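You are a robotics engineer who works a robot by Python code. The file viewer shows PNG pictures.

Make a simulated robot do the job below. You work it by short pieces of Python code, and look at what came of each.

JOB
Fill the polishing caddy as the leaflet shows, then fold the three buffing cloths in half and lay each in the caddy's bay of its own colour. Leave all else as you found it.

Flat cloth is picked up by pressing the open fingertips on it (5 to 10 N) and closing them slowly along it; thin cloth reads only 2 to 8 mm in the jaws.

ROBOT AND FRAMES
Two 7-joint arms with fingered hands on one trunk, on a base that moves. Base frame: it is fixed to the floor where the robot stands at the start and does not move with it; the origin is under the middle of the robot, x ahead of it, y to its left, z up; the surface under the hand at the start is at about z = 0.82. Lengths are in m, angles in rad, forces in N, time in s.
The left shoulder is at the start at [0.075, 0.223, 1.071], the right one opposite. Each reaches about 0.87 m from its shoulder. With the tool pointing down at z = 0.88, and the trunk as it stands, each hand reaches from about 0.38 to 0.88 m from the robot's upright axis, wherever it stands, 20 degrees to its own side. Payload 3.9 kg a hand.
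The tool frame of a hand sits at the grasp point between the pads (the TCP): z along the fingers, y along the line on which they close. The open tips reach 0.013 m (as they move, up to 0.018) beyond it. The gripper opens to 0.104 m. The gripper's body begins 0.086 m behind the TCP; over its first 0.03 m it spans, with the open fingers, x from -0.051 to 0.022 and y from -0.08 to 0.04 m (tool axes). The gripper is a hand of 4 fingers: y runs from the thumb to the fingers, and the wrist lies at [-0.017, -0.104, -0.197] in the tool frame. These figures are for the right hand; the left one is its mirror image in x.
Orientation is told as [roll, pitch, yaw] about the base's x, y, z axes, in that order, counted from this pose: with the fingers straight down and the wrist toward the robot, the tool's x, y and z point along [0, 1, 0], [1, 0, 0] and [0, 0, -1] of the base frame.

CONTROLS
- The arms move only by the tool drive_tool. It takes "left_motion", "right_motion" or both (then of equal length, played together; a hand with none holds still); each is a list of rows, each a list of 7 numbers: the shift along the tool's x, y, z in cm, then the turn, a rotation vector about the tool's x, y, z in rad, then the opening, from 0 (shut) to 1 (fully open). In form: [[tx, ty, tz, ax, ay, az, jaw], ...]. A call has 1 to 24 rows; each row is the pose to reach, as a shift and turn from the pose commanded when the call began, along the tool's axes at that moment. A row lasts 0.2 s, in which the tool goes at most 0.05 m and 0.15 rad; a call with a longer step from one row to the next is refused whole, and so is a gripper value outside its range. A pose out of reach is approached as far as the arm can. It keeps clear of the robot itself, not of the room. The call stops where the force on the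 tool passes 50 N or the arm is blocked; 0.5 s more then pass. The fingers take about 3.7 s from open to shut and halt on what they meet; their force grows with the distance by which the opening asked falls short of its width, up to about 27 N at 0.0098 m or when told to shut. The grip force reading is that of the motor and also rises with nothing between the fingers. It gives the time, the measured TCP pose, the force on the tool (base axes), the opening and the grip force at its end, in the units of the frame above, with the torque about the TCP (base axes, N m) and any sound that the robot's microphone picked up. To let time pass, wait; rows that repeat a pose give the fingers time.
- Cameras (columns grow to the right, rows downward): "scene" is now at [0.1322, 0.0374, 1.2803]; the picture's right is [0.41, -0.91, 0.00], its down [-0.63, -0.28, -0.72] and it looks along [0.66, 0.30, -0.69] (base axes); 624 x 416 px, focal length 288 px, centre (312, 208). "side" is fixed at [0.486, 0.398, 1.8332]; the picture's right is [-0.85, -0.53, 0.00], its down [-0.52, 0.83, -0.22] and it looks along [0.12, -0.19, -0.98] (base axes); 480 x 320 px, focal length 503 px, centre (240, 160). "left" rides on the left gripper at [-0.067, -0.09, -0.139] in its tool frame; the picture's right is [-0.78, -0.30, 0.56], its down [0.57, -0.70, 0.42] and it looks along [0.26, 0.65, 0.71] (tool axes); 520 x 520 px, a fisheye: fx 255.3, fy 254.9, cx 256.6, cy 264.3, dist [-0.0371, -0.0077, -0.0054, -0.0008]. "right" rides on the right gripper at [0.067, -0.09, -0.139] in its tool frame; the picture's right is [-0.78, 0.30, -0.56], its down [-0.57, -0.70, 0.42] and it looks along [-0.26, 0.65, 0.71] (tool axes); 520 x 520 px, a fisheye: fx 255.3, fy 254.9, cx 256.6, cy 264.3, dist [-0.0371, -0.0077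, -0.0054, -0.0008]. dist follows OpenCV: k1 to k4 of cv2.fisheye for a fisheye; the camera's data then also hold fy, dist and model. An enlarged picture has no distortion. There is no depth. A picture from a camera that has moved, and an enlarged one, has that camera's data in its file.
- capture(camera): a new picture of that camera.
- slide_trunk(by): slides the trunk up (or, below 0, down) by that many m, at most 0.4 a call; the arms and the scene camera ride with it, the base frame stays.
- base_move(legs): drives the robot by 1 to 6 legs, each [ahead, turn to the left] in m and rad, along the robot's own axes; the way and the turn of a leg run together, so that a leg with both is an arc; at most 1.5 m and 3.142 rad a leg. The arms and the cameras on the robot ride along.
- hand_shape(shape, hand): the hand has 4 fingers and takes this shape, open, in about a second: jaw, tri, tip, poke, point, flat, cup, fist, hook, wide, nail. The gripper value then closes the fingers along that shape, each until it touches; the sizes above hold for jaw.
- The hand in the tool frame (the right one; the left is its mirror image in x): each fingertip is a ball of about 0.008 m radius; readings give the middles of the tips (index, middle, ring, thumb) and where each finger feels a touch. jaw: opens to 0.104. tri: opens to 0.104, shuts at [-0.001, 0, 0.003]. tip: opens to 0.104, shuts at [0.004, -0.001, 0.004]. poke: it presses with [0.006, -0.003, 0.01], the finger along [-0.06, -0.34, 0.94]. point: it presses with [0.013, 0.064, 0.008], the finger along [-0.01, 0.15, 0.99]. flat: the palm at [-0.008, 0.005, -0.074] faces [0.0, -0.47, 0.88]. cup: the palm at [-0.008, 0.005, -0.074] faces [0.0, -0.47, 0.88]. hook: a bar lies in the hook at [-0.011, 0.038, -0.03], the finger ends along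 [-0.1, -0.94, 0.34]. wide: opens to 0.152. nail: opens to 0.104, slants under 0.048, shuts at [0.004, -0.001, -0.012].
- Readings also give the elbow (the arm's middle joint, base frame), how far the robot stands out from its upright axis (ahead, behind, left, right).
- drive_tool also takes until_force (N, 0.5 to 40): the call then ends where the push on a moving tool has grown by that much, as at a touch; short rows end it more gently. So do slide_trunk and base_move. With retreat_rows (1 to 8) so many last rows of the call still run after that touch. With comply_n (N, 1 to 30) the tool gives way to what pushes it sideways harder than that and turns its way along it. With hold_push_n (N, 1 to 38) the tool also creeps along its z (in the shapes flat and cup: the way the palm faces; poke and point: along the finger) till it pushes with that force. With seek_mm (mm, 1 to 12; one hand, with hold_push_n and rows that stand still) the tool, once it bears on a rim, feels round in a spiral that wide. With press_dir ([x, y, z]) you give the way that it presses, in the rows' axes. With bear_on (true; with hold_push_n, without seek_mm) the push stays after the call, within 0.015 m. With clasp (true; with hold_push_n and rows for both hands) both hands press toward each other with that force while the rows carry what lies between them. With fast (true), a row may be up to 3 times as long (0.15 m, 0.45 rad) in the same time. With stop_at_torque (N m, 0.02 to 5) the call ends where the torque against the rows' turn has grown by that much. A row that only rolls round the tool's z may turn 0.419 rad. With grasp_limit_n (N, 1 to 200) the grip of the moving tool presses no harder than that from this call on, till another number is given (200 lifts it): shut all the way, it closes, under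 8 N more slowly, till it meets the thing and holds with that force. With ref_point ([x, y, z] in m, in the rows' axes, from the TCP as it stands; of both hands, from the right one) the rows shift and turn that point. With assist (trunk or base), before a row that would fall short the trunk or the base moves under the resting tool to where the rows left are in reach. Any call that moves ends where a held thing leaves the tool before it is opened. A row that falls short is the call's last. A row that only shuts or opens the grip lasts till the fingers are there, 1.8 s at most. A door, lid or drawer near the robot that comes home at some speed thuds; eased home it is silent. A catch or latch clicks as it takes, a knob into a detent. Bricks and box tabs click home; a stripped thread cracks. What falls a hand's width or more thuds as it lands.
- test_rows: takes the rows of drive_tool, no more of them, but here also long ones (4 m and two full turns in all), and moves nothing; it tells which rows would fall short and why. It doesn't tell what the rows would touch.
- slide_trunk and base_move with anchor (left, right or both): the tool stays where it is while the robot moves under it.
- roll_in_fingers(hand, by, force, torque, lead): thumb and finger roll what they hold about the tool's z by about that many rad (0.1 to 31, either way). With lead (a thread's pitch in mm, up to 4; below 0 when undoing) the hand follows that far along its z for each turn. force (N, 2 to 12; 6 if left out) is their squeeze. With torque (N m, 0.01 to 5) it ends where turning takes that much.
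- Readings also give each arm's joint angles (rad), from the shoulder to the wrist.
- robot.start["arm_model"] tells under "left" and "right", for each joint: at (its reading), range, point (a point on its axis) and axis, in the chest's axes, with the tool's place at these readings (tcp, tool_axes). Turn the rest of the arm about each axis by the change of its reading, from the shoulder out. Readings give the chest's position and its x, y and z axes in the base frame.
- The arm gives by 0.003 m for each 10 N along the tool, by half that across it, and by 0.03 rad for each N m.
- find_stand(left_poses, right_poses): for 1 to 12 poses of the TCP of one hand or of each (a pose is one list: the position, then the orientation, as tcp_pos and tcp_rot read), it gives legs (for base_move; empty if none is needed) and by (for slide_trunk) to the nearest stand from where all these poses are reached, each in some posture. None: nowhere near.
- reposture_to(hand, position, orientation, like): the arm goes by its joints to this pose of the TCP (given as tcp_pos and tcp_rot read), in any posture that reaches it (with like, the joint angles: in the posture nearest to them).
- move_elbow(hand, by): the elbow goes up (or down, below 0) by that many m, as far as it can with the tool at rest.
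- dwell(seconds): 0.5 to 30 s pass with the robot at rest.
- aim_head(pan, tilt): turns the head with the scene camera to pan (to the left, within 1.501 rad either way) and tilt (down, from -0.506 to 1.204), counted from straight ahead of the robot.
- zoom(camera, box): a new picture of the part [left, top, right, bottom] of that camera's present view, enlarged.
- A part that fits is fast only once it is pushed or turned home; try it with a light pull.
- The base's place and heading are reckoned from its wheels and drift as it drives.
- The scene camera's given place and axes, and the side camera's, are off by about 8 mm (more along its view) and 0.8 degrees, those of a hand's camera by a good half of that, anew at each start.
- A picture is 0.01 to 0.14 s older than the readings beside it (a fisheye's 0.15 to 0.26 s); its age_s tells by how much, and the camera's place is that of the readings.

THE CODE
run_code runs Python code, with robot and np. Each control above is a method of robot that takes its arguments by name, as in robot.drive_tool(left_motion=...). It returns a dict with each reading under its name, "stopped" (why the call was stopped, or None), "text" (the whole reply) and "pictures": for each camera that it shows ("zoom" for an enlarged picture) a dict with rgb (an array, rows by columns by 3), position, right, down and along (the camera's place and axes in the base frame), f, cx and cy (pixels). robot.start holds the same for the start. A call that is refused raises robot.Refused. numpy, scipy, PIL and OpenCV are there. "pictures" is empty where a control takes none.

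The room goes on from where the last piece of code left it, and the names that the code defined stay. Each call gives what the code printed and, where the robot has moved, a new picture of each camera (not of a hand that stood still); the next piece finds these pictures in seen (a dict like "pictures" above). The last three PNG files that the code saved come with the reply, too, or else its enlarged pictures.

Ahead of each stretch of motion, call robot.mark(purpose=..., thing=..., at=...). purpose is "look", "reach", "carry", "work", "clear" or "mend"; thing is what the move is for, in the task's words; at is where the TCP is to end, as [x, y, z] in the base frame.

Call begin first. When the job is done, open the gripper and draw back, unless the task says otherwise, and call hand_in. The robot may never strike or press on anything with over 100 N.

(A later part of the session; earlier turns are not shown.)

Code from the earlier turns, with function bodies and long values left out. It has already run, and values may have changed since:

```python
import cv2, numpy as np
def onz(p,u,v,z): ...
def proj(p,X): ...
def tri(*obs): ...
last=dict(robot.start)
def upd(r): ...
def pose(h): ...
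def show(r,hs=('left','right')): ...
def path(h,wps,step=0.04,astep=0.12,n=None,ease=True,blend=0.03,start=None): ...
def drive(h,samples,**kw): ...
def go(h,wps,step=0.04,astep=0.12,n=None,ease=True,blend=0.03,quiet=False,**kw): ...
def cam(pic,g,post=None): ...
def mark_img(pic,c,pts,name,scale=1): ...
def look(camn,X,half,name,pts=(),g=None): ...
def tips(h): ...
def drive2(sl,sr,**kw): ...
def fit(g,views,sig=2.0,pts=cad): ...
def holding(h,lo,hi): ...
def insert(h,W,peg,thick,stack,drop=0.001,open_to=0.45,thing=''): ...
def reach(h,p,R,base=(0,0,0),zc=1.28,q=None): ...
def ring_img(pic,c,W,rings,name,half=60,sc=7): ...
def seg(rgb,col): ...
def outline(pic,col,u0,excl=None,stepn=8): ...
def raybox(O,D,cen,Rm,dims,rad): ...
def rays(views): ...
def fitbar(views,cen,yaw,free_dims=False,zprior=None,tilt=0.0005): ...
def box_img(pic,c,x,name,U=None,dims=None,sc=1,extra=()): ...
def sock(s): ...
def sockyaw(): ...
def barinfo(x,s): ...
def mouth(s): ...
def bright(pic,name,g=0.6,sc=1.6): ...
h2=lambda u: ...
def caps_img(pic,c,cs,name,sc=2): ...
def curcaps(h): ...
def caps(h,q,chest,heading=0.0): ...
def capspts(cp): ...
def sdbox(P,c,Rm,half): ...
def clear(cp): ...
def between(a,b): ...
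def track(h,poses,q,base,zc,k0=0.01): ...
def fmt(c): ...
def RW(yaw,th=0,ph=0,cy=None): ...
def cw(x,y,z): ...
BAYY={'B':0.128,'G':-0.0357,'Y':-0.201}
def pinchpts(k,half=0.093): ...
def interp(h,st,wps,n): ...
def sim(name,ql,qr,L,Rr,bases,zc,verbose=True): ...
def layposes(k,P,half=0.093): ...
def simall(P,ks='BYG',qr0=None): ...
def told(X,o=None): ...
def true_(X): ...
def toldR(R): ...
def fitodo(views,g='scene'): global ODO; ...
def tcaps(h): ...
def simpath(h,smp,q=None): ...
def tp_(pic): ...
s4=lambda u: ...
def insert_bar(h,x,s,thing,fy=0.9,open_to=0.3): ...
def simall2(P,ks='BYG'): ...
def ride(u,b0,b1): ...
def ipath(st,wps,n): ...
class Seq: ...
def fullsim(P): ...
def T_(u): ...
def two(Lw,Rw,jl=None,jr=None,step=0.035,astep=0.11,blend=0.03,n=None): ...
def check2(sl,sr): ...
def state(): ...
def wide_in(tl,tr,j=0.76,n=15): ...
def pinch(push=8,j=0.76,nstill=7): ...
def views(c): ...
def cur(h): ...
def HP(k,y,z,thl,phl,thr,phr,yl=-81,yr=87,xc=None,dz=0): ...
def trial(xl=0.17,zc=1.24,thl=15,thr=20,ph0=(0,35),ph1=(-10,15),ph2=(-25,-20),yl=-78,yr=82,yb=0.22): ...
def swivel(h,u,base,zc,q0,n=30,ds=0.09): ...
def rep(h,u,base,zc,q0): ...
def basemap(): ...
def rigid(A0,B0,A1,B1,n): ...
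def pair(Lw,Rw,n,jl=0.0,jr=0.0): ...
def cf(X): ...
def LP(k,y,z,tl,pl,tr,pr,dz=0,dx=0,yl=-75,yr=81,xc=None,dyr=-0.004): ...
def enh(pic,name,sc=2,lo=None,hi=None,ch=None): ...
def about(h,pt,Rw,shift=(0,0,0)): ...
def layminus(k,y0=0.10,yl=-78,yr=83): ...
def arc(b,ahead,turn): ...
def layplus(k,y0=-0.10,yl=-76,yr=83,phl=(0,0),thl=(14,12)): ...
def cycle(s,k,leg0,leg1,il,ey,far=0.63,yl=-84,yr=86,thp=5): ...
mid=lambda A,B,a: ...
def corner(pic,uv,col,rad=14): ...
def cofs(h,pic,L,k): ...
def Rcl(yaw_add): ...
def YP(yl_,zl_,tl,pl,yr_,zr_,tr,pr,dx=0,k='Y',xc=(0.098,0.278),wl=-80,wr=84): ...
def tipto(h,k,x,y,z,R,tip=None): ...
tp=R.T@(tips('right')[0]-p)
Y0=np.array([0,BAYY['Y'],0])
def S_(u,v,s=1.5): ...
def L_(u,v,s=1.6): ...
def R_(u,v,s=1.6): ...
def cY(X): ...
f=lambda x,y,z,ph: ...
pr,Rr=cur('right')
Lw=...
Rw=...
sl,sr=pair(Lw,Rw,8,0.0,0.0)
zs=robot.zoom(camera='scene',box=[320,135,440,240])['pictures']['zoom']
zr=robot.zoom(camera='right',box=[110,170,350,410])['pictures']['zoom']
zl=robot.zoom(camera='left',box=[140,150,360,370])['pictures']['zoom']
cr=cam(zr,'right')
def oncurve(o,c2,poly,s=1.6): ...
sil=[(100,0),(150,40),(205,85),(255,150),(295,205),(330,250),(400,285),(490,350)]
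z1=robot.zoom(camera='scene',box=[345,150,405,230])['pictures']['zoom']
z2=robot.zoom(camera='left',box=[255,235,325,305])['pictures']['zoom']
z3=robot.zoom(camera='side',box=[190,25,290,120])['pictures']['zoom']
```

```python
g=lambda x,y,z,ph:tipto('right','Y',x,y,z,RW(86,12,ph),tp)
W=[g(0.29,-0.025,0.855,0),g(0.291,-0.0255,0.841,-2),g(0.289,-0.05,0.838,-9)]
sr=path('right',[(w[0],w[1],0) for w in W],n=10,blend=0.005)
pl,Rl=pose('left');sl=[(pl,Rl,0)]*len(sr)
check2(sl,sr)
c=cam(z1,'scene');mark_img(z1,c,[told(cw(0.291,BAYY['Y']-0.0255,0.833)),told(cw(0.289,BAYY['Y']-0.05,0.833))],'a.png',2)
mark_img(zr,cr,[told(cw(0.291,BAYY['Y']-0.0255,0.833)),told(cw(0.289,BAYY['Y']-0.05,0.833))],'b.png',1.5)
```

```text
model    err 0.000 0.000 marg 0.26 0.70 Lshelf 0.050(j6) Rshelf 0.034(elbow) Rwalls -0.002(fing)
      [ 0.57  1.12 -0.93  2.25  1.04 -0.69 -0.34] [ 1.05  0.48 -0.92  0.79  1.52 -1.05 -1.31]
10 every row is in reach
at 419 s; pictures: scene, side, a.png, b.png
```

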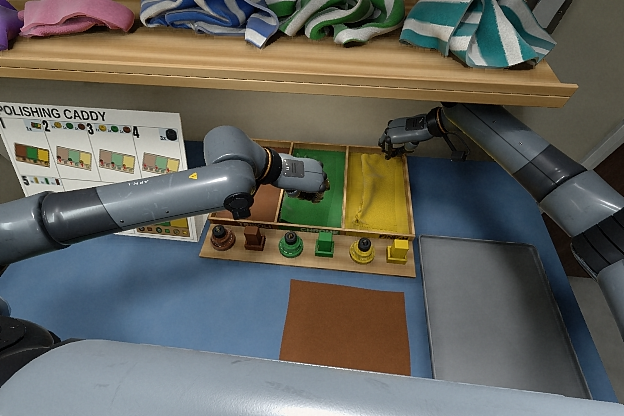

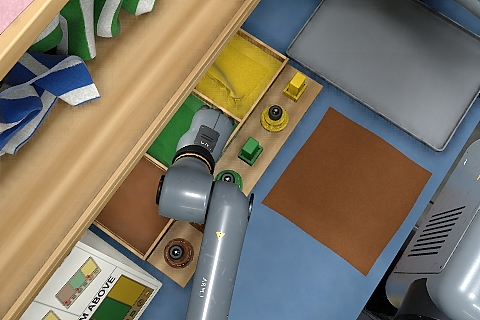

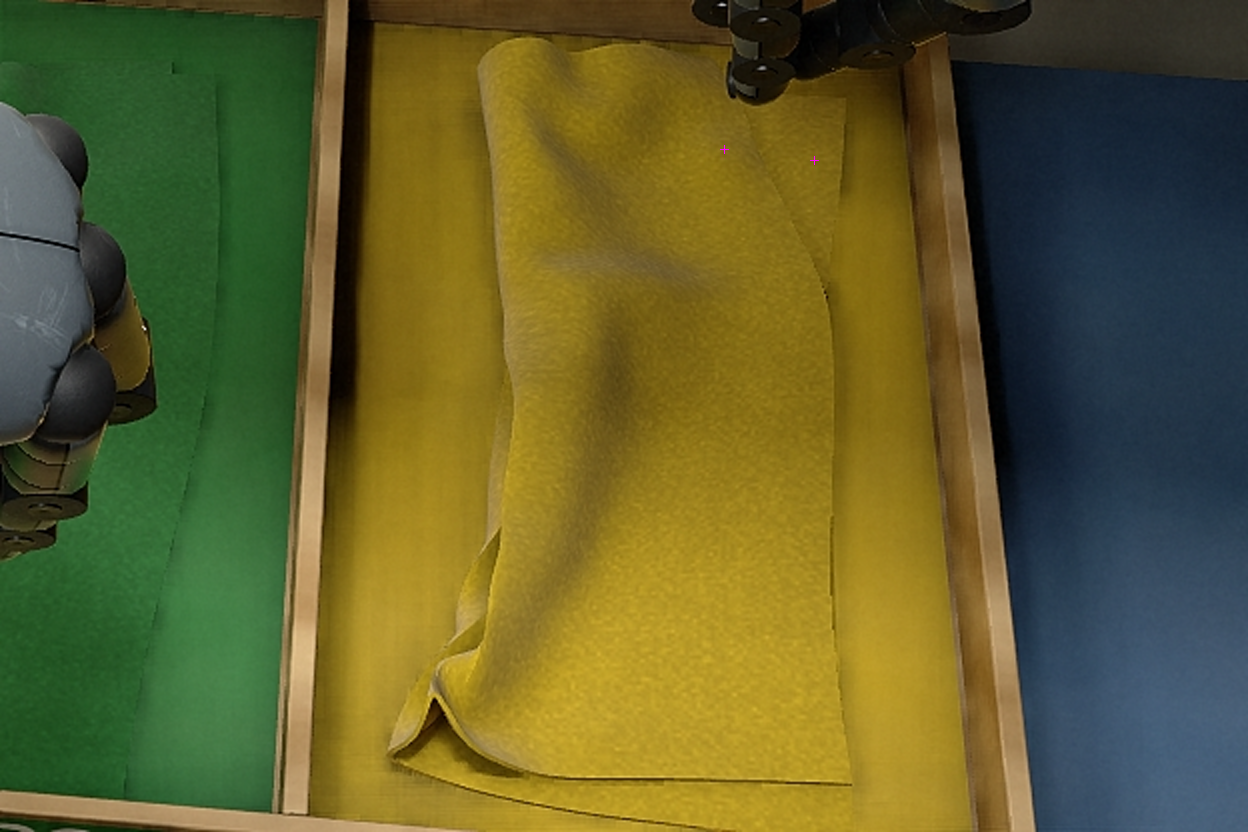

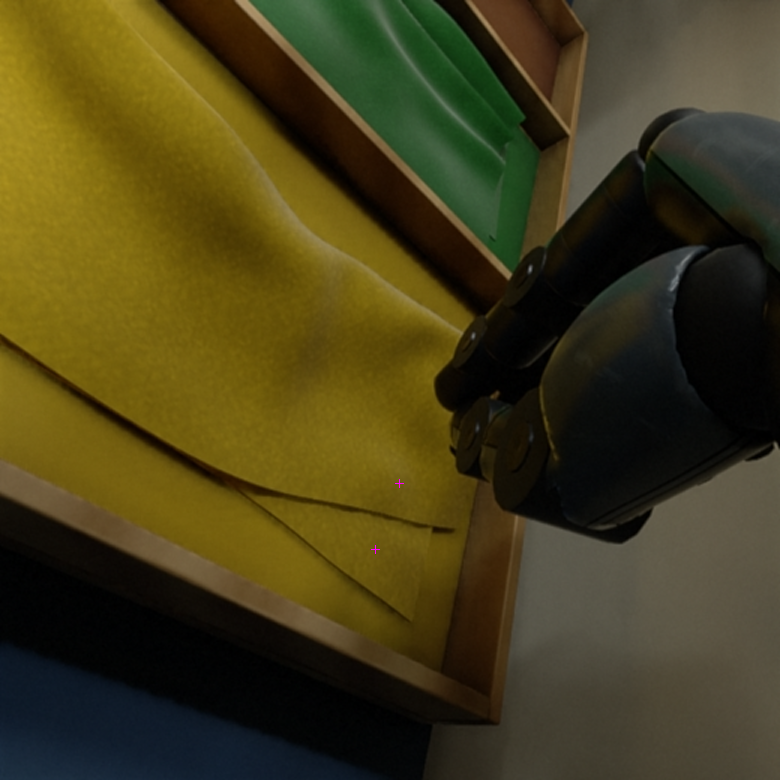

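```python
W=[g(0.29,-0.028,0.855,0),g(0.291,-0.0285,0.8405,-2)]
robot.mark(purpose='work',thing='yellow cloth',at=g(0.289,-0.051,0.838,-9)[0].tolist())
r=go('right',[(w[0],w[1],0) for w in W],n=4,blend=0.005)
r=upd(robot.drive_tool(right_motion=[[0,0,0,0,0,0,0]]*6,hold_push_n=1.8));show(r,('right',))
print([cY(t) for t in tips('right')])
```

```text
t 420.3 stopped: None
  right pos [0.8926, 0.017, 0.8461] rot [-0.213, 0.021, 1.455] F [0.3, -0.3, 0.5] T [0.0, 0.01, 0.02] gap 0.0 gf 26.9
t 421.8 stopped: None
  right pos [0.893, 0.017, 0.844] rot [-0.213, 0.019, 1.455] F [0.1, -0.2, 2.2] T [-0.09, 0.03, 0.02] gap 0.0 gf 27.1
[array([ 0.292 , -0.0272,  0.8384]), array([ 0.3088, -0.0311,  0.8425]), array([ 0.3127, -0.0347,  0.9126]), array([ 0.2988, -0.0334,  0.8436])]
at 422 s; pictures: scene, right, side
```

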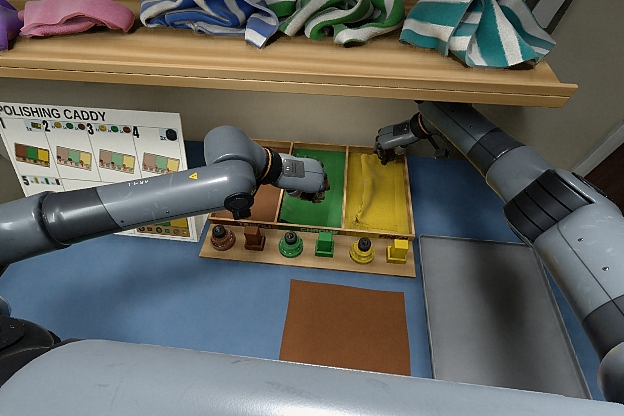

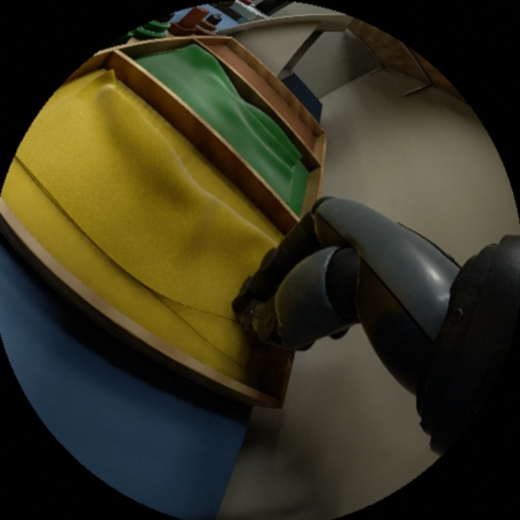

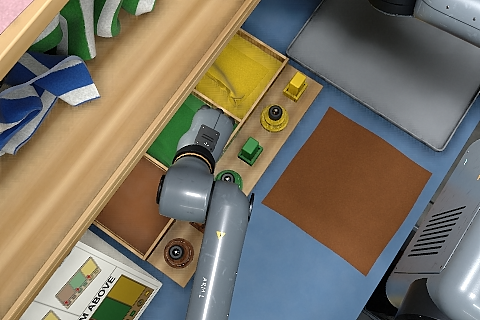

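```python
p,R=pose('right');tp=R.T@(tips('right')[0]-p)
w=g(0.289,-0.0505,0.8384,-9)
r=go('right',[(w[0],w[1],0)],n=7,hold_push_n=1.8)
print([cY(t) for t in tips('right')])
z1=robot.zoom(camera='scene',box=[345,145,425,232])['pictures']['zoom'];enh(z1,'a.png',2)
z=robot.zoom(camera='right',box=[110,230,330,430])['pictures']['zoom'];enh(z,'b.png',1.6)
```

```text
t 425.8 stopped: None
  right pos [0.8888, -0.0045, 0.8449] rot [-0.22, 0.139, 1.45] F [-0.3, 0.2, 2.6] T [0.0, 0.05, 0.02] gap 0.0 gf 27.2
[array([ 0.2889, -0.0495,  0.8389]), array([ 0.3057, -0.053 ,  0.8434]), array([ 0.3097, -0.0482,  0.9134]), array([ 0.2956, -0.0551,  0.8448])]
at 427 s; pictures: scene, right, side, a.png, b.png
```

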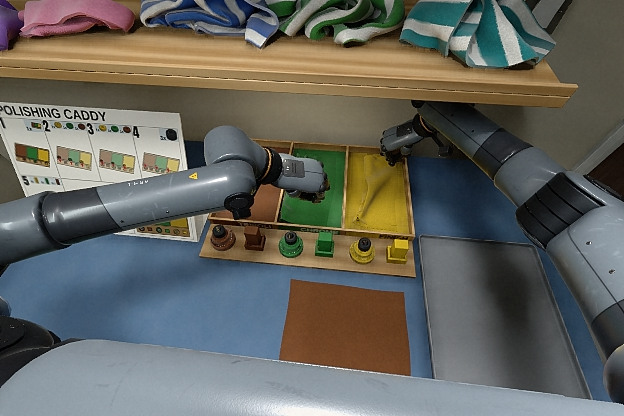

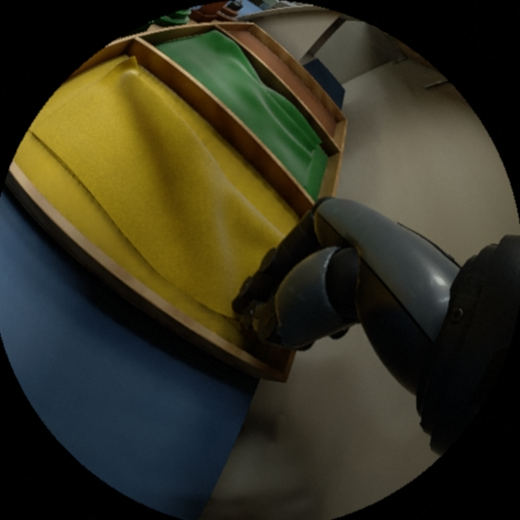

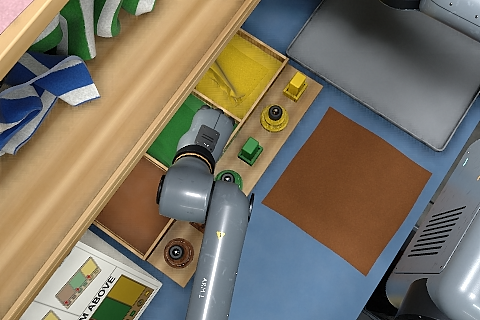

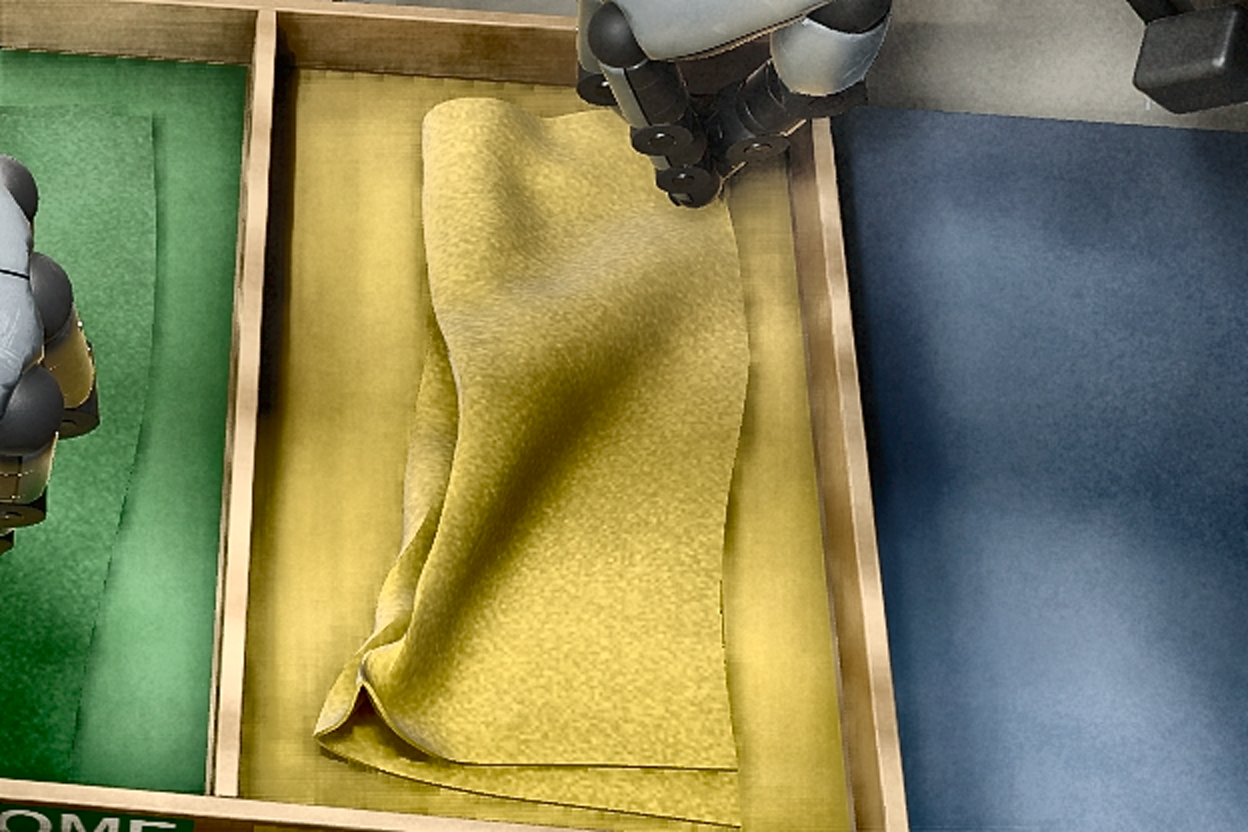

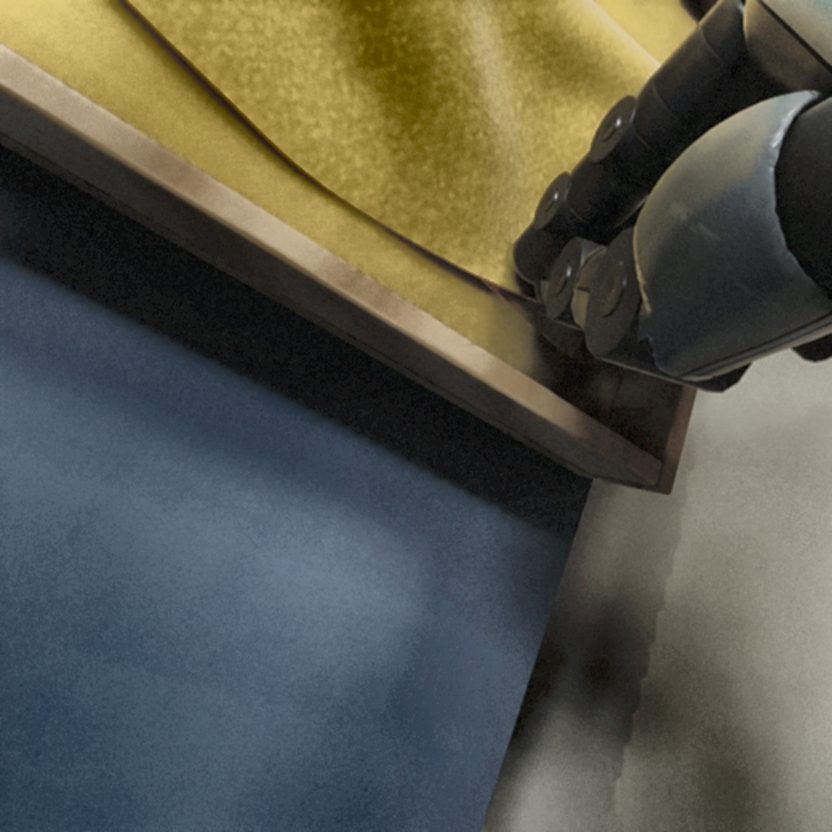

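```python
c2=cam(z2,'left');c3=cam(z3,'side')
A=lambda u,v:(c2,u/1.6,v/1.6);B=lambda u,v:(c3,u/2,v/2)
PP={}
for nm,o in dict(tip=(A(697,405),B(447,553)),peak=(A(505,308),B(455,503)),v1=(A(472,463),B(388,455)),v2=(A(310,537),B(325,392)),u1=(A(462,413),B(413,480)),u2=(A(402,352),B(415,438)),u3=(A(215,458),B(357,382))).items():
    X,res=tri(*o);PP[nm]=X;print(nm,cY(X),res)
print(np.linalg.norm(PP['tip']-PP['peak']),np.linalg.norm(PP['tip']-PP['v1']),np.linalg.norm(PP['v1']-PP['v2']))
z4=robot.zoom(camera='left',box=[245,225,335,315])['pictures']['zoom'];enh(z4,'a.png',1.6)
z5=robot.zoom(camera='side',box=[190,25,290,120])['pictures']['zoom'];enh(z5,'b.png',2)
z6=robot.zoom(camera='right',box=[90,40,330,280])['pictures']['zoom'];enh(z6,'c.png',1.8)
```

```text
tip [0.077  0.0642 0.8401] [0.0009 0.0009]
peak [0.0808 0.0561 0.8609] [0.002 0.002]
v1 [0.1102 0.0472 0.8365] [0.0001 0.0001]
v2 [0.1371 0.0408 0.8369] [0.0012 0.0012]
u1 [0.0969 0.0546 0.8517] [0.0015 0.0015]
u2 [0.1031 0.0427 0.8525] [0.0004 0.0004]
u3 [0.1277 0.0407 0.8581] [0.0018 0.0018]
0.022624468825377213 0.03749210649166458 0.02765154628450283
at 429 s; pictures: a.png, b.png, c.png
```

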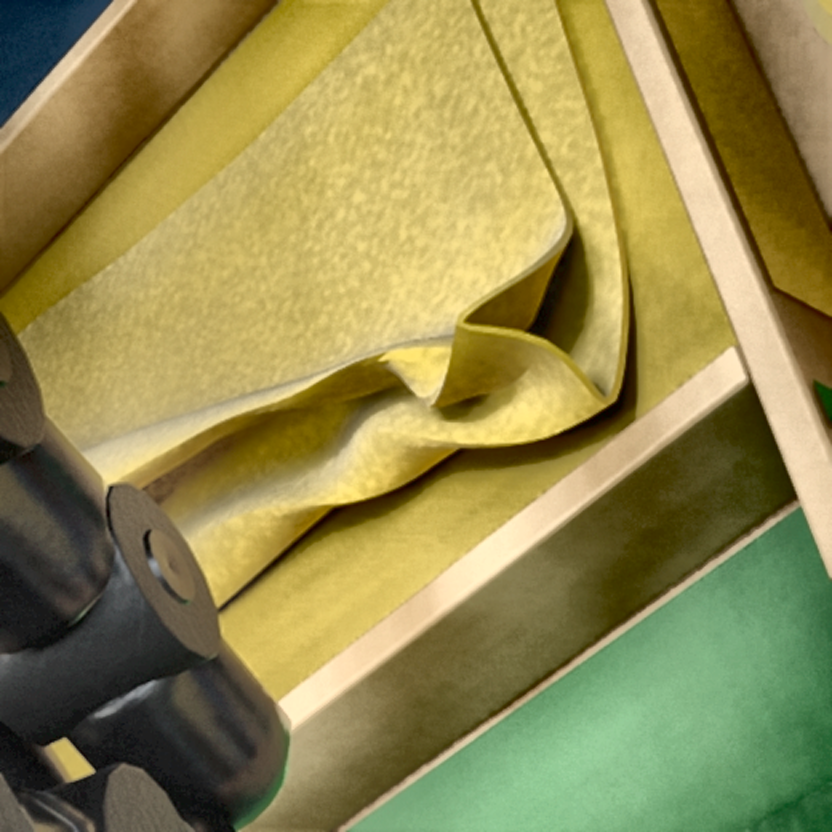

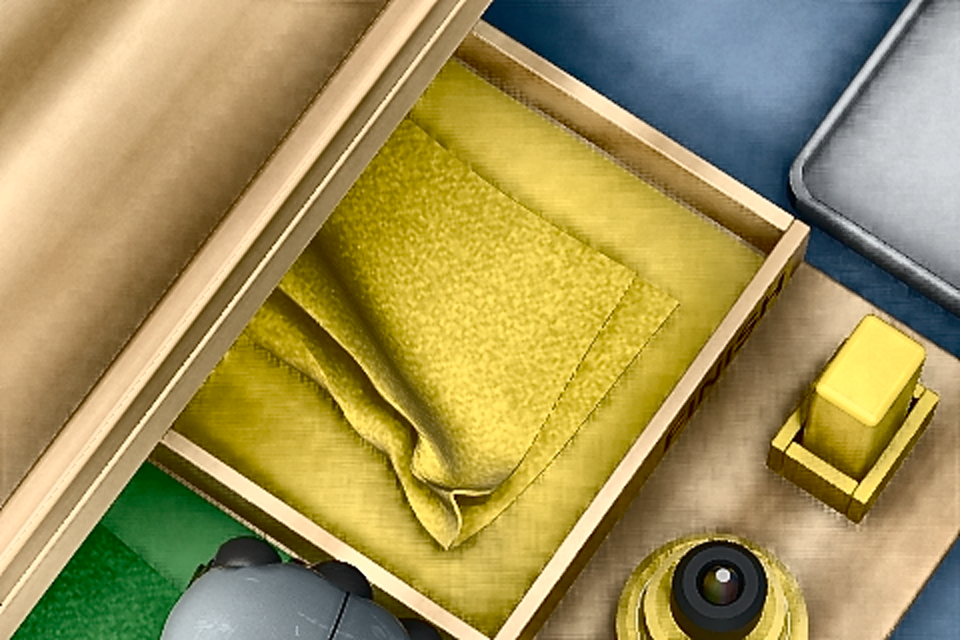

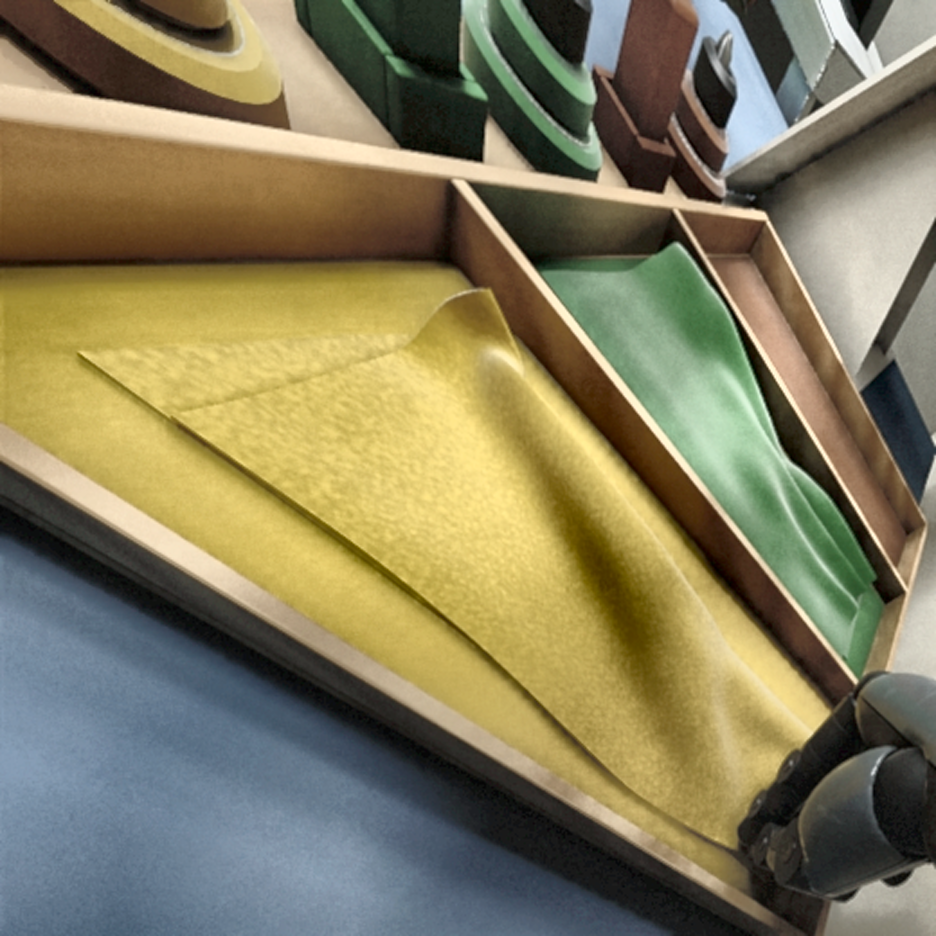

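```python
c1=cam(z1,'scene');cz=cam(z,'right')
p,R=pose('right')
for nm,a,b in [('DIP',(688,180),(550,200)),('PIP',(662,140),(615,125)),('thMP',(760,148),(608,300))]:
    X,res=tri((c1,a[0]/2,a[1]/2),(cz,b[0]/1.6,b[1]/1.6));print(nm,cY(X),np.round(R.T@(X-p),4),res)
print(last['right_fingertips'])
c4=cam(z4,'left');c5=cam(z5,'side');c6=cam(z6,'right')
sil=[(520,345),(560,400),(620,500),(690,590),(740,670),(790,710),(830,740)]
for uv in [(425,560),(450,480),(460,410),(445,340),(428,270),(423,200),(423,130)]:
    print(uv,oncurve((c1,uv[0]/2,uv[1]/2),c6,sil,1.8))
for uv in [(378,600),(402,540),(405,480),(418,400),(430,320)]: print('low',cY(onz(c1,uv[0]/2,uv[1]/2,0.835)))
for uv in [(738,770),(722,600),(735,480),(748,350),(735,230)]: print('hem',cY(onz(c1,uv[0]/2,uv[1]/2,0.834)))
for uv in [(290,200),(268,420),(243,790)]: print('wall foot',cY(onz(c1,uv[0]/2,uv[1]/2,0.831)))
for uv in [(270,100),(255,400),(237,780)]: print('wall top',cY(onz(c1,uv[0]/2,uv[1]/2,0.853)))
```

```text
DIP [ 0.2759 -0.0408  0.8521] [ 0.0174  0.0094 -0.0126] [0.0001 0.0001]
PIP [ 0.2695 -0.0284  0.8743] [ 0.0192  0.0181 -0.0373] [0.0003 0.0003]
thMP [ 0.2891 -0.0598  0.8612] [ 0.0017 -0.0098 -0.0159] [0.0052 0.0052]
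[[0.0072, 0.0035, 0.0041], [-0.0103, 0.0006, 0.0038], [-0.0292, -0.0041, -0.0638], [-0.0009, -0.0024, 0.0006]]
(425, 560) (array([0.125 , 0.0357, 0.8595]), np.float64(0.2))
(450, 480) (array([0.1556, 0.0286, 0.855 ]), np.float64(0.2))
(460, 410) (array([0.181 , 0.0258, 0.854 ]), np.float64(0.2))
(445, 340) (array([0.2145, 0.0285, 0.844 ]), np.float64(0.0))
(428, 270) (array([0.2498, 0.0321, 0.834 ]), np.float64(0.2))
(423, 200) (array([0.2759, 0.0341, 0.836 ]), np.float64(0.2))
(423, 130) (array([0.3005, 0.0348, 0.8405]), np.float64(0.1))
low [0.1285 0.045  0.835 ]
low [0.1493 0.0388 0.835 ]
low [0.1701 0.0382 0.835 ]
low [0.1992 0.0348 0.835 ]
low [0.2295 0.0316 0.835 ]
hem [ 0.0847 -0.0483  0.834 ]
hem [ 0.1385 -0.0471  0.834 ]
hem [ 0.1801 -0.0529  0.834 ]
hem [ 0.228  -0.0593  0.834 ]
hem [ 0.2747 -0.0583  0.834 ]
wall foot [0.2768 0.0733 0.831 ]
wall foot [0.191  0.0766 0.831 ]
wall foot [0.0675 0.0783 0.831 ]
wall top [0.296 0.082 0.853]
wall top [0.1798 0.0817 0.853 ]
wall top [0.0568 0.0811 0.853 ]
at 429 s; pictures: none, as the robot has not moved
```

```python
def tipsj(j,h='right'):
    m=1 if h=='right' else -1
    return np.array([[m*(0.0075+0.0045*j),0.008+0.051*j,0.004],[-m*0.011,0.008+0.052*j,0.004],[0,-0.009-0.051*j,0.003-0.002*j]])
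Rp=RW(88,10,11)
pc=cw(0.18,BAYY['Y']+0.009,0.85)
print([np.round(cf(pc+Rp@t)-Y0,4) for t in tipsj(0.52)],[np.round(cf(pc+Rp@t)-Y0,4) for t in tipsj(0.0)])
pr,Rr=cur('right');pl,Rl=cur('left')
Rw=[(pr+[-0.003,0.004,0.022],RW(86,12,-5)),(cw(0.235,BAYY['Y']-0.015,0.885),RW(87,11,4)),(cw(0.18,BAYY['Y']+0.009,0.878),Rp)]
Lw=[(pl+[0,0.002,0],RW(-78,18,-6)),(pl+[0,0.006,0],RW(-68,18,-6)),(pl+[0,0.01,0],RW(-58,18,-6))]
sl,sr=pair(Lw,Rw,9,0.0,0.52)
sr=[(p,R,0.0 if i<1 else 0.52) for i,(p,R,j) in enumerate(sr)]
check2(sl,sr)
```

```text
[array([0.1722, 0.0442, 0.8513]), array([0.1927, 0.0433, 0.8548]), array([ 0.1791, -0.0254,  0.8411])] [array([0.1736, 0.0181, 0.8465]), array([0.1918, 0.0168, 0.8495]), array([0.1802, 0.0007, 0.8453])]
model    err 0.000 0.000 marg 0.21 0.81 Lshelf 0.053(j6) Lrow 0.052(thumb) Rshelf 0.032(elbow) Rwalls 0.008(fing)
      [ 0.3   1.01 -0.8   2.3   0.53 -0.74  0.18] [ 0.68  0.78 -0.75  1.55  1.64 -0.95 -1.1 ]
9 every row is in reach
at 431 s; pictures: scene, side
```

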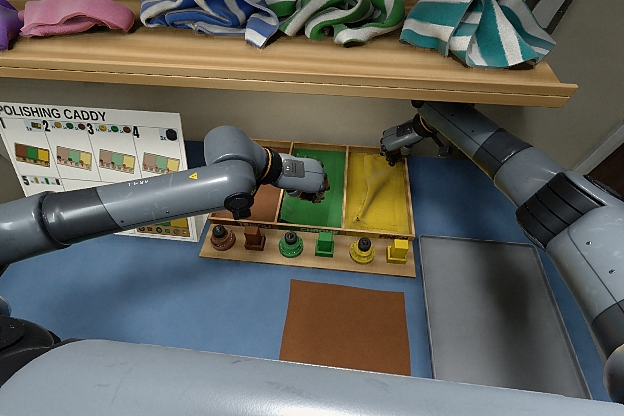

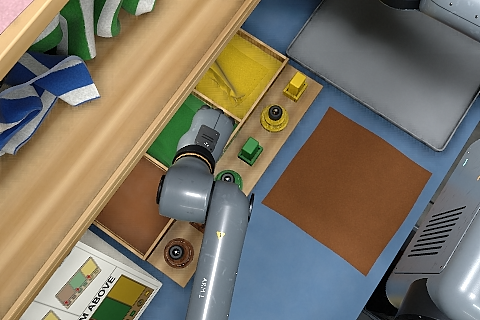

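```python
sl,sr=pair(Lw,Rw,11,0.0,0.52)
sr=[(p,R,0.0 if i<3 else 0.52) for i,(p,R,j) in enumerate(sr)]
robot.mark(purpose='mend',thing='yellow cloth',at=told(pc).tolist())
r=drive2(sl,sr)
print([cY(t) for t in tips('right')])
z1=robot.zoom(camera='scene',box=[335,145,425,232])['pictures']['zoom'];enh(z1,'a.png',2)
z4=look('left',told(cw(0.19,BAYY['Y']+0.02,0.845)),55,'b.png');enh(z4,'b.png',1.8)
z6=robot.zoom(camera='right',box=[130,170,350,390])['pictures']['zoom'];enh(z6,'c.png',1.6)
```

```text
t 434.1 stopped: None
  left pos [0.6749, 0.2291, 0.9395] rot [0.216, -0.255, -1.079] F [0.2, -0.4, 0.5] T [0.13, 0.06, -0.02] gap 0.0 gf 3.4
  right pos [0.7764, 0.0623, 0.8776] rot [-0.166, -0.192, 1.48] F [-0.1, 0.3, 0.0] T [-0.03, -0.04, -0.01] gap 0.054 gf 0.1
[array([0.1713, 0.0453, 0.8788]), array([0.1917, 0.0427, 0.8822]), array([ 0.1999, -0.0101,  0.9336]), array([ 0.1781, -0.0263,  0.8694])]
at 434 s; pictures: scene, right, left, side, a.png, b.png, c.png
```

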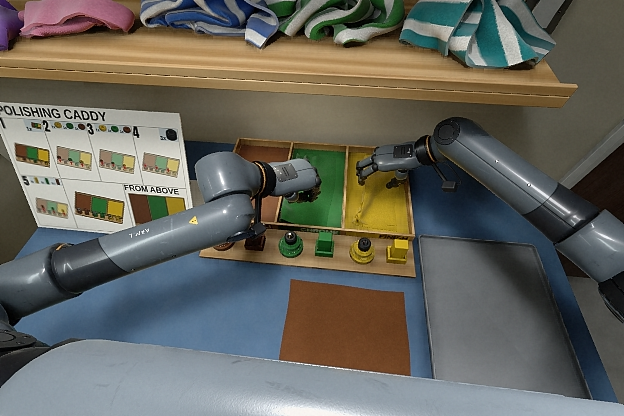

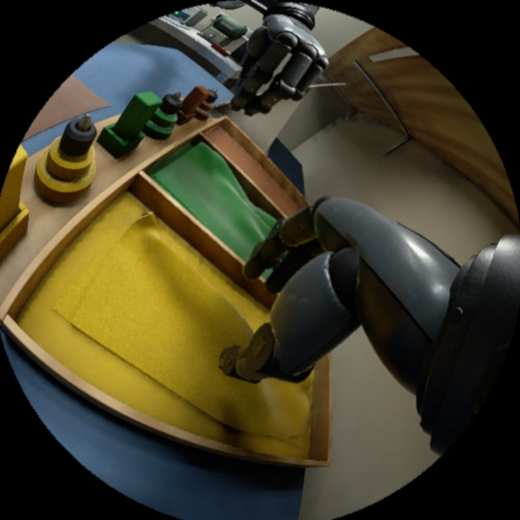

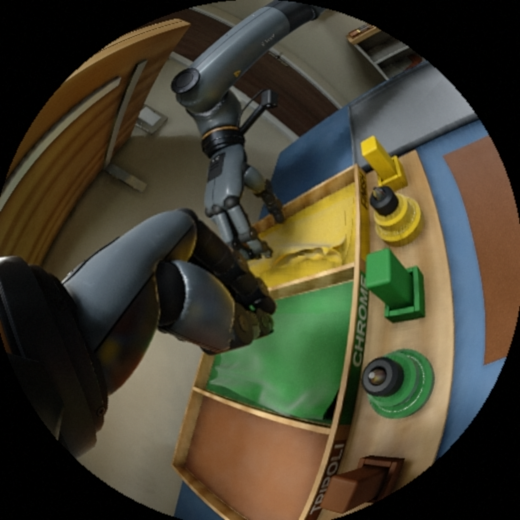

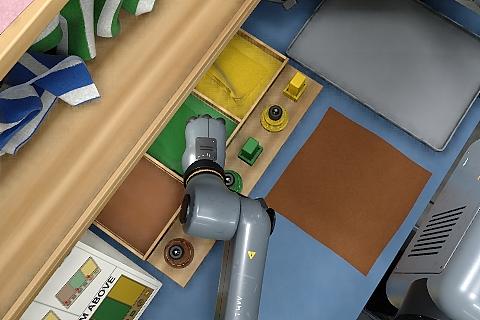

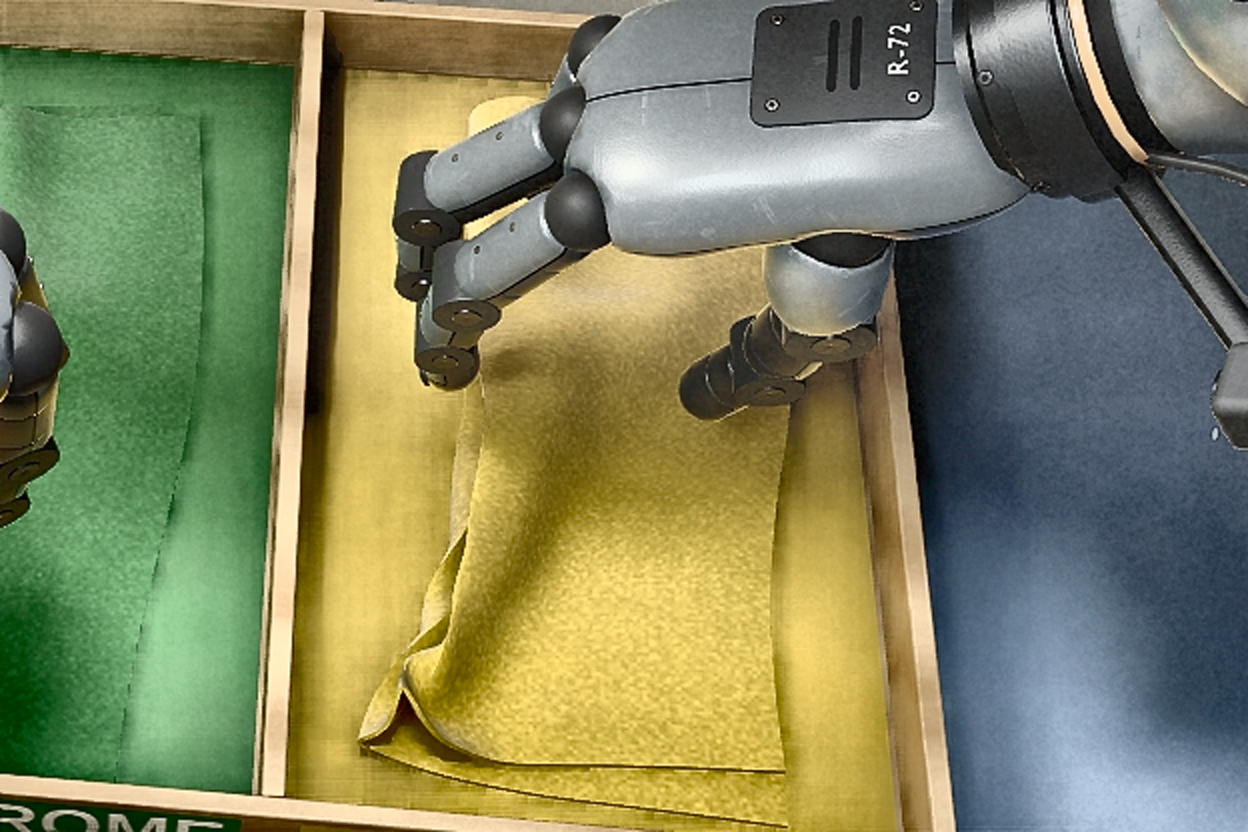

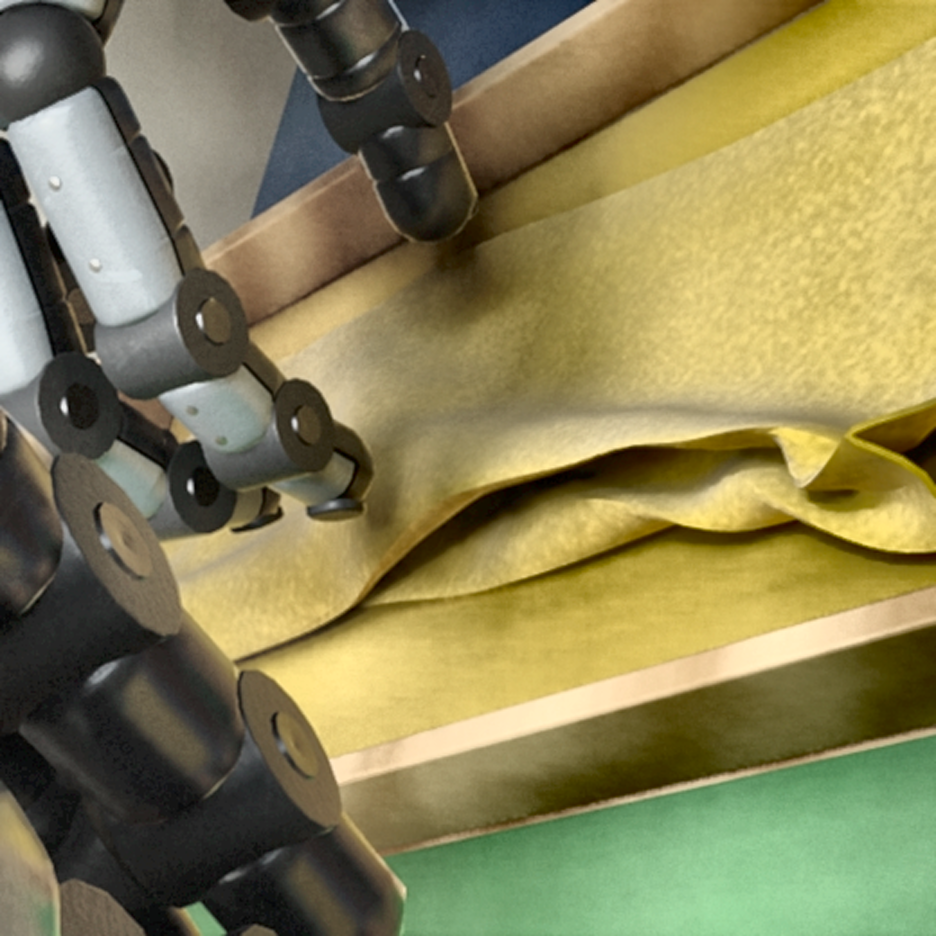

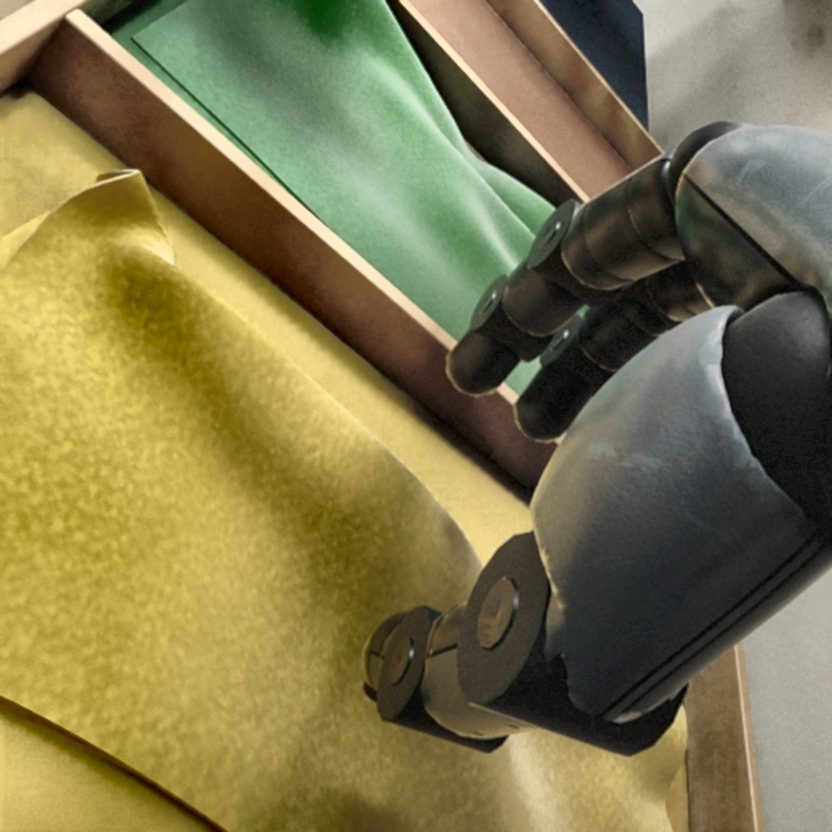

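```python
c1=cam(z1,'scene');c4=cam(z4,'left');c6=cam(z6,'right')
print('thumb',[ (cY(X),r) for X,r in [tri((c1,705/2,393/2),(c4,428/1.8,197/1.8))]])
print('index',[ (cY(X),r) for X,r in [tri((c6,475/1.6,368/1.6),(c4,338/1.8,480/1.8))]])
print('DIP',[ (cY(X),r) for X,r in [tri((c1,447/2,362/2),(c4,307/1.8,425/1.8),(c6,490/1.6,300/1.6))]])
edge=[(780,430),(700,440),(620,452),(540,475),(480,492),(420,545),(365,598),(300,638),(235,660)]
for uv in [(452,600),(465,540),(478,480),(484,430),(482,390)]:
    print(uv,oncurve((c1,uv[0]/2,uv[1]/2),c4,edge,1.8))
low=[(680,525),(600,550),(520,578),(440,598),(370,604)]
for uv in [(450,530),(453,480),(460,430),(466,395)]:
    print('low',uv,oncurve((c1,uv[0]/2,uv[1]/2),c4,low,1.8))
```

```text
thumb [(array([ 0.1768, -0.0235,  0.8732]), array([0.0005, 0.0005]))]
index [(array([0.171 , 0.0467, 0.8802]), array([0.0007, 0.0007]))]
DIP [(array([0.1594, 0.0484, 0.8966]), array([0.0012, 0.001 , 0.0011]))]
(452, 600) (array([0.1182, 0.0397, 0.8505]), np.float64(0.1))
(465, 540) (array([0.137 , 0.0367, 0.852 ]), np.float64(0.0))
(478, 480) (array([0.1587, 0.0331, 0.8505]), np.float64(0.1))
(484, 430) (array([0.1779, 0.0313, 0.8485]), np.float64(0.2))
(482, 390) (array([0.1971, 0.0311, 0.8425]), np.float64(0.0))
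low (450, 530) (array([0.1547, 0.0383, 0.8325]), np.float64(0.4))
low (453, 480) (array([0.1729, 0.0376, 0.8315]), np.float64(0.1))
low (460, 430) (array([0.1919, 0.0357, 0.8305]), np.float64(0.1))
low (466, 395) (array([0.2053, 0.034 , 0.83  ]), np.float64(0.1))
at 434 s; pictures: none, as the robot has not moved
```

```python
Rp=RW(88,6,7)
a=T_((cw(0.165,BAYY['Y']+0.012,0.862),Rp));b=T_((cw(0.165,BAYY['Y']+0.012,0.8445),Rp));c=T_((cw(0.165,BAYY['Y']+0.012,0.847),Rp))
r=go('right',[(a[0],a[1],0.52),(b[0],b[1],0.52)],n=5,blend=0.008,until_force=3)
print([cY(t) for t in tips('right')])
z4=look('left',told(cw(0.18,BAYY['Y']+0.02,0.845)),50,'a.png');enh(z4,'a.png',1.6)
```

```text
t 436.1 stopped: None
  right pos [0.7628, 0.0665, 0.8447] rot [-0.101, -0.124, 1.491] F [0.3, -0.2, 0.8] T [-0.04, 0.04, 0.03] gap 0.054 gf 0.0
[array([0.1567, 0.0487, 0.844 ]), array([0.1774, 0.0467, 0.8462]), array([ 0.1902, -0.0025,  0.9003]), array([ 0.1646, -0.0233,  0.8389])]
at 436 s; pictures: scene, right, side, a.png
```

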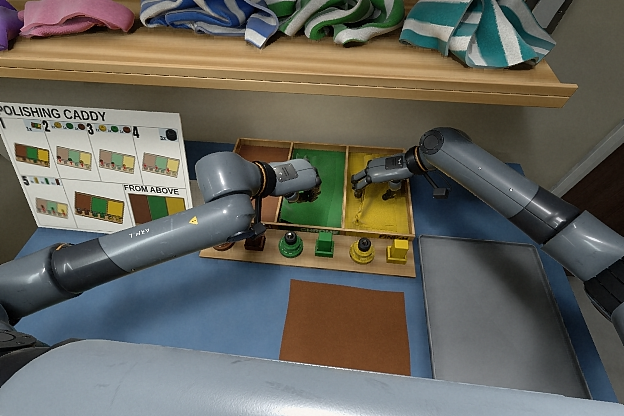

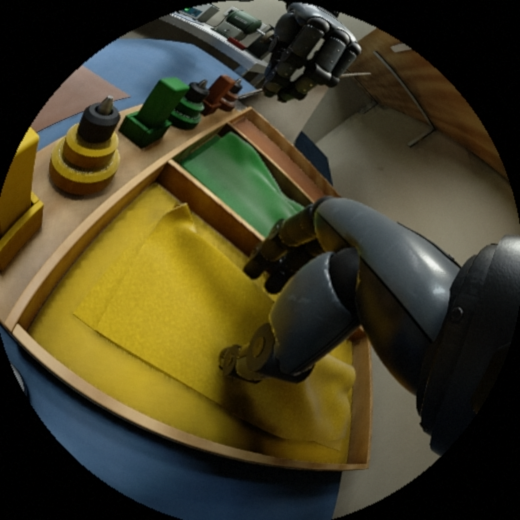

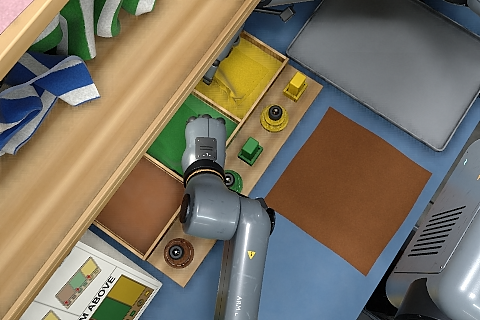

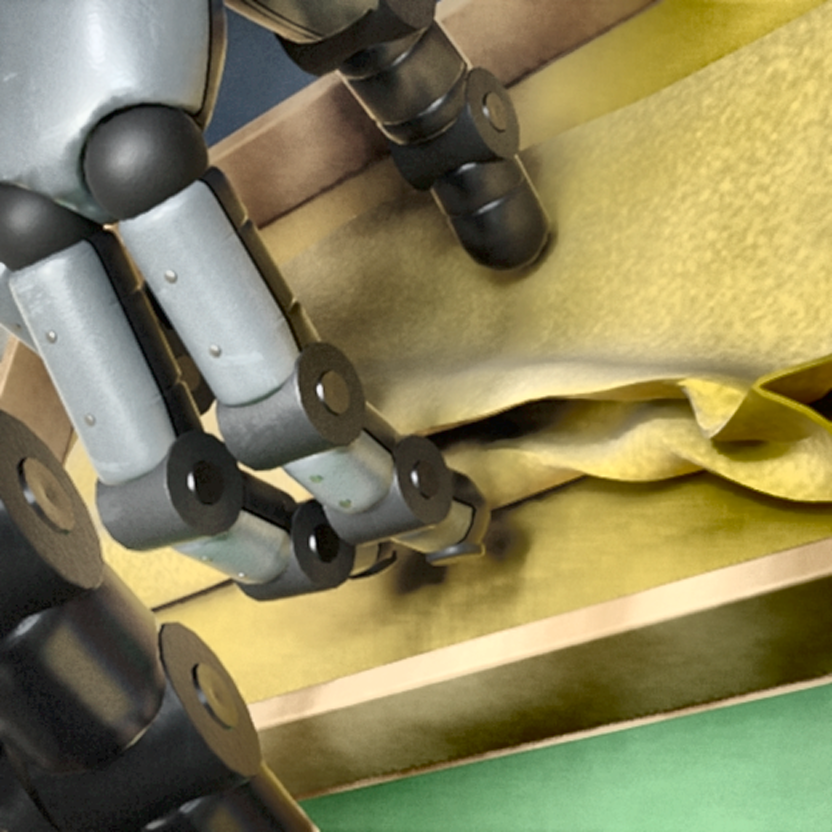

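```python
sr=path('right',[(c[0],c[1],0.0)],n=10,ease=False)
sr=[(p,R,0.0) for p,R,j in sr]+[(c[0],c[1],0.0)]*2
r=drive('right',sr);show(r,('right',))
print([cY(t) for t in tips('right')])
z4=look('left',told(cw(0.18,BAYY['Y']+0.02,0.845)),50,'a.png');enh(z4,'a.png',1.6)
z1=robot.zoom(camera='scene',box=[335,145,425,232])['pictures']['zoom'];enh(z1,'b.png',1.6)
z6=robot.zoom(camera='right',box=[140,190,340,390])['pictures']['zoom'];enh(z6,'c.png',1.6)
```

```text
t 441.1 stopped: None
  right pos [0.7626, 0.0664, 0.8465] rot [-0.101, -0.124, 1.482] F [0.4, 0.1, 0.3] T [-0.04, 0.02, 0.02] gap 0.0 gf 27.3
[array([0.1588, 0.0156, 0.842 ]), array([0.1765, 0.0127, 0.8455]), array([ 0.1888, -0.0023,  0.9124]), array([0.1648, 0.0012, 0.8408])]
at 441 s; pictures: scene, right, side, a.png, b.png, c.png
```

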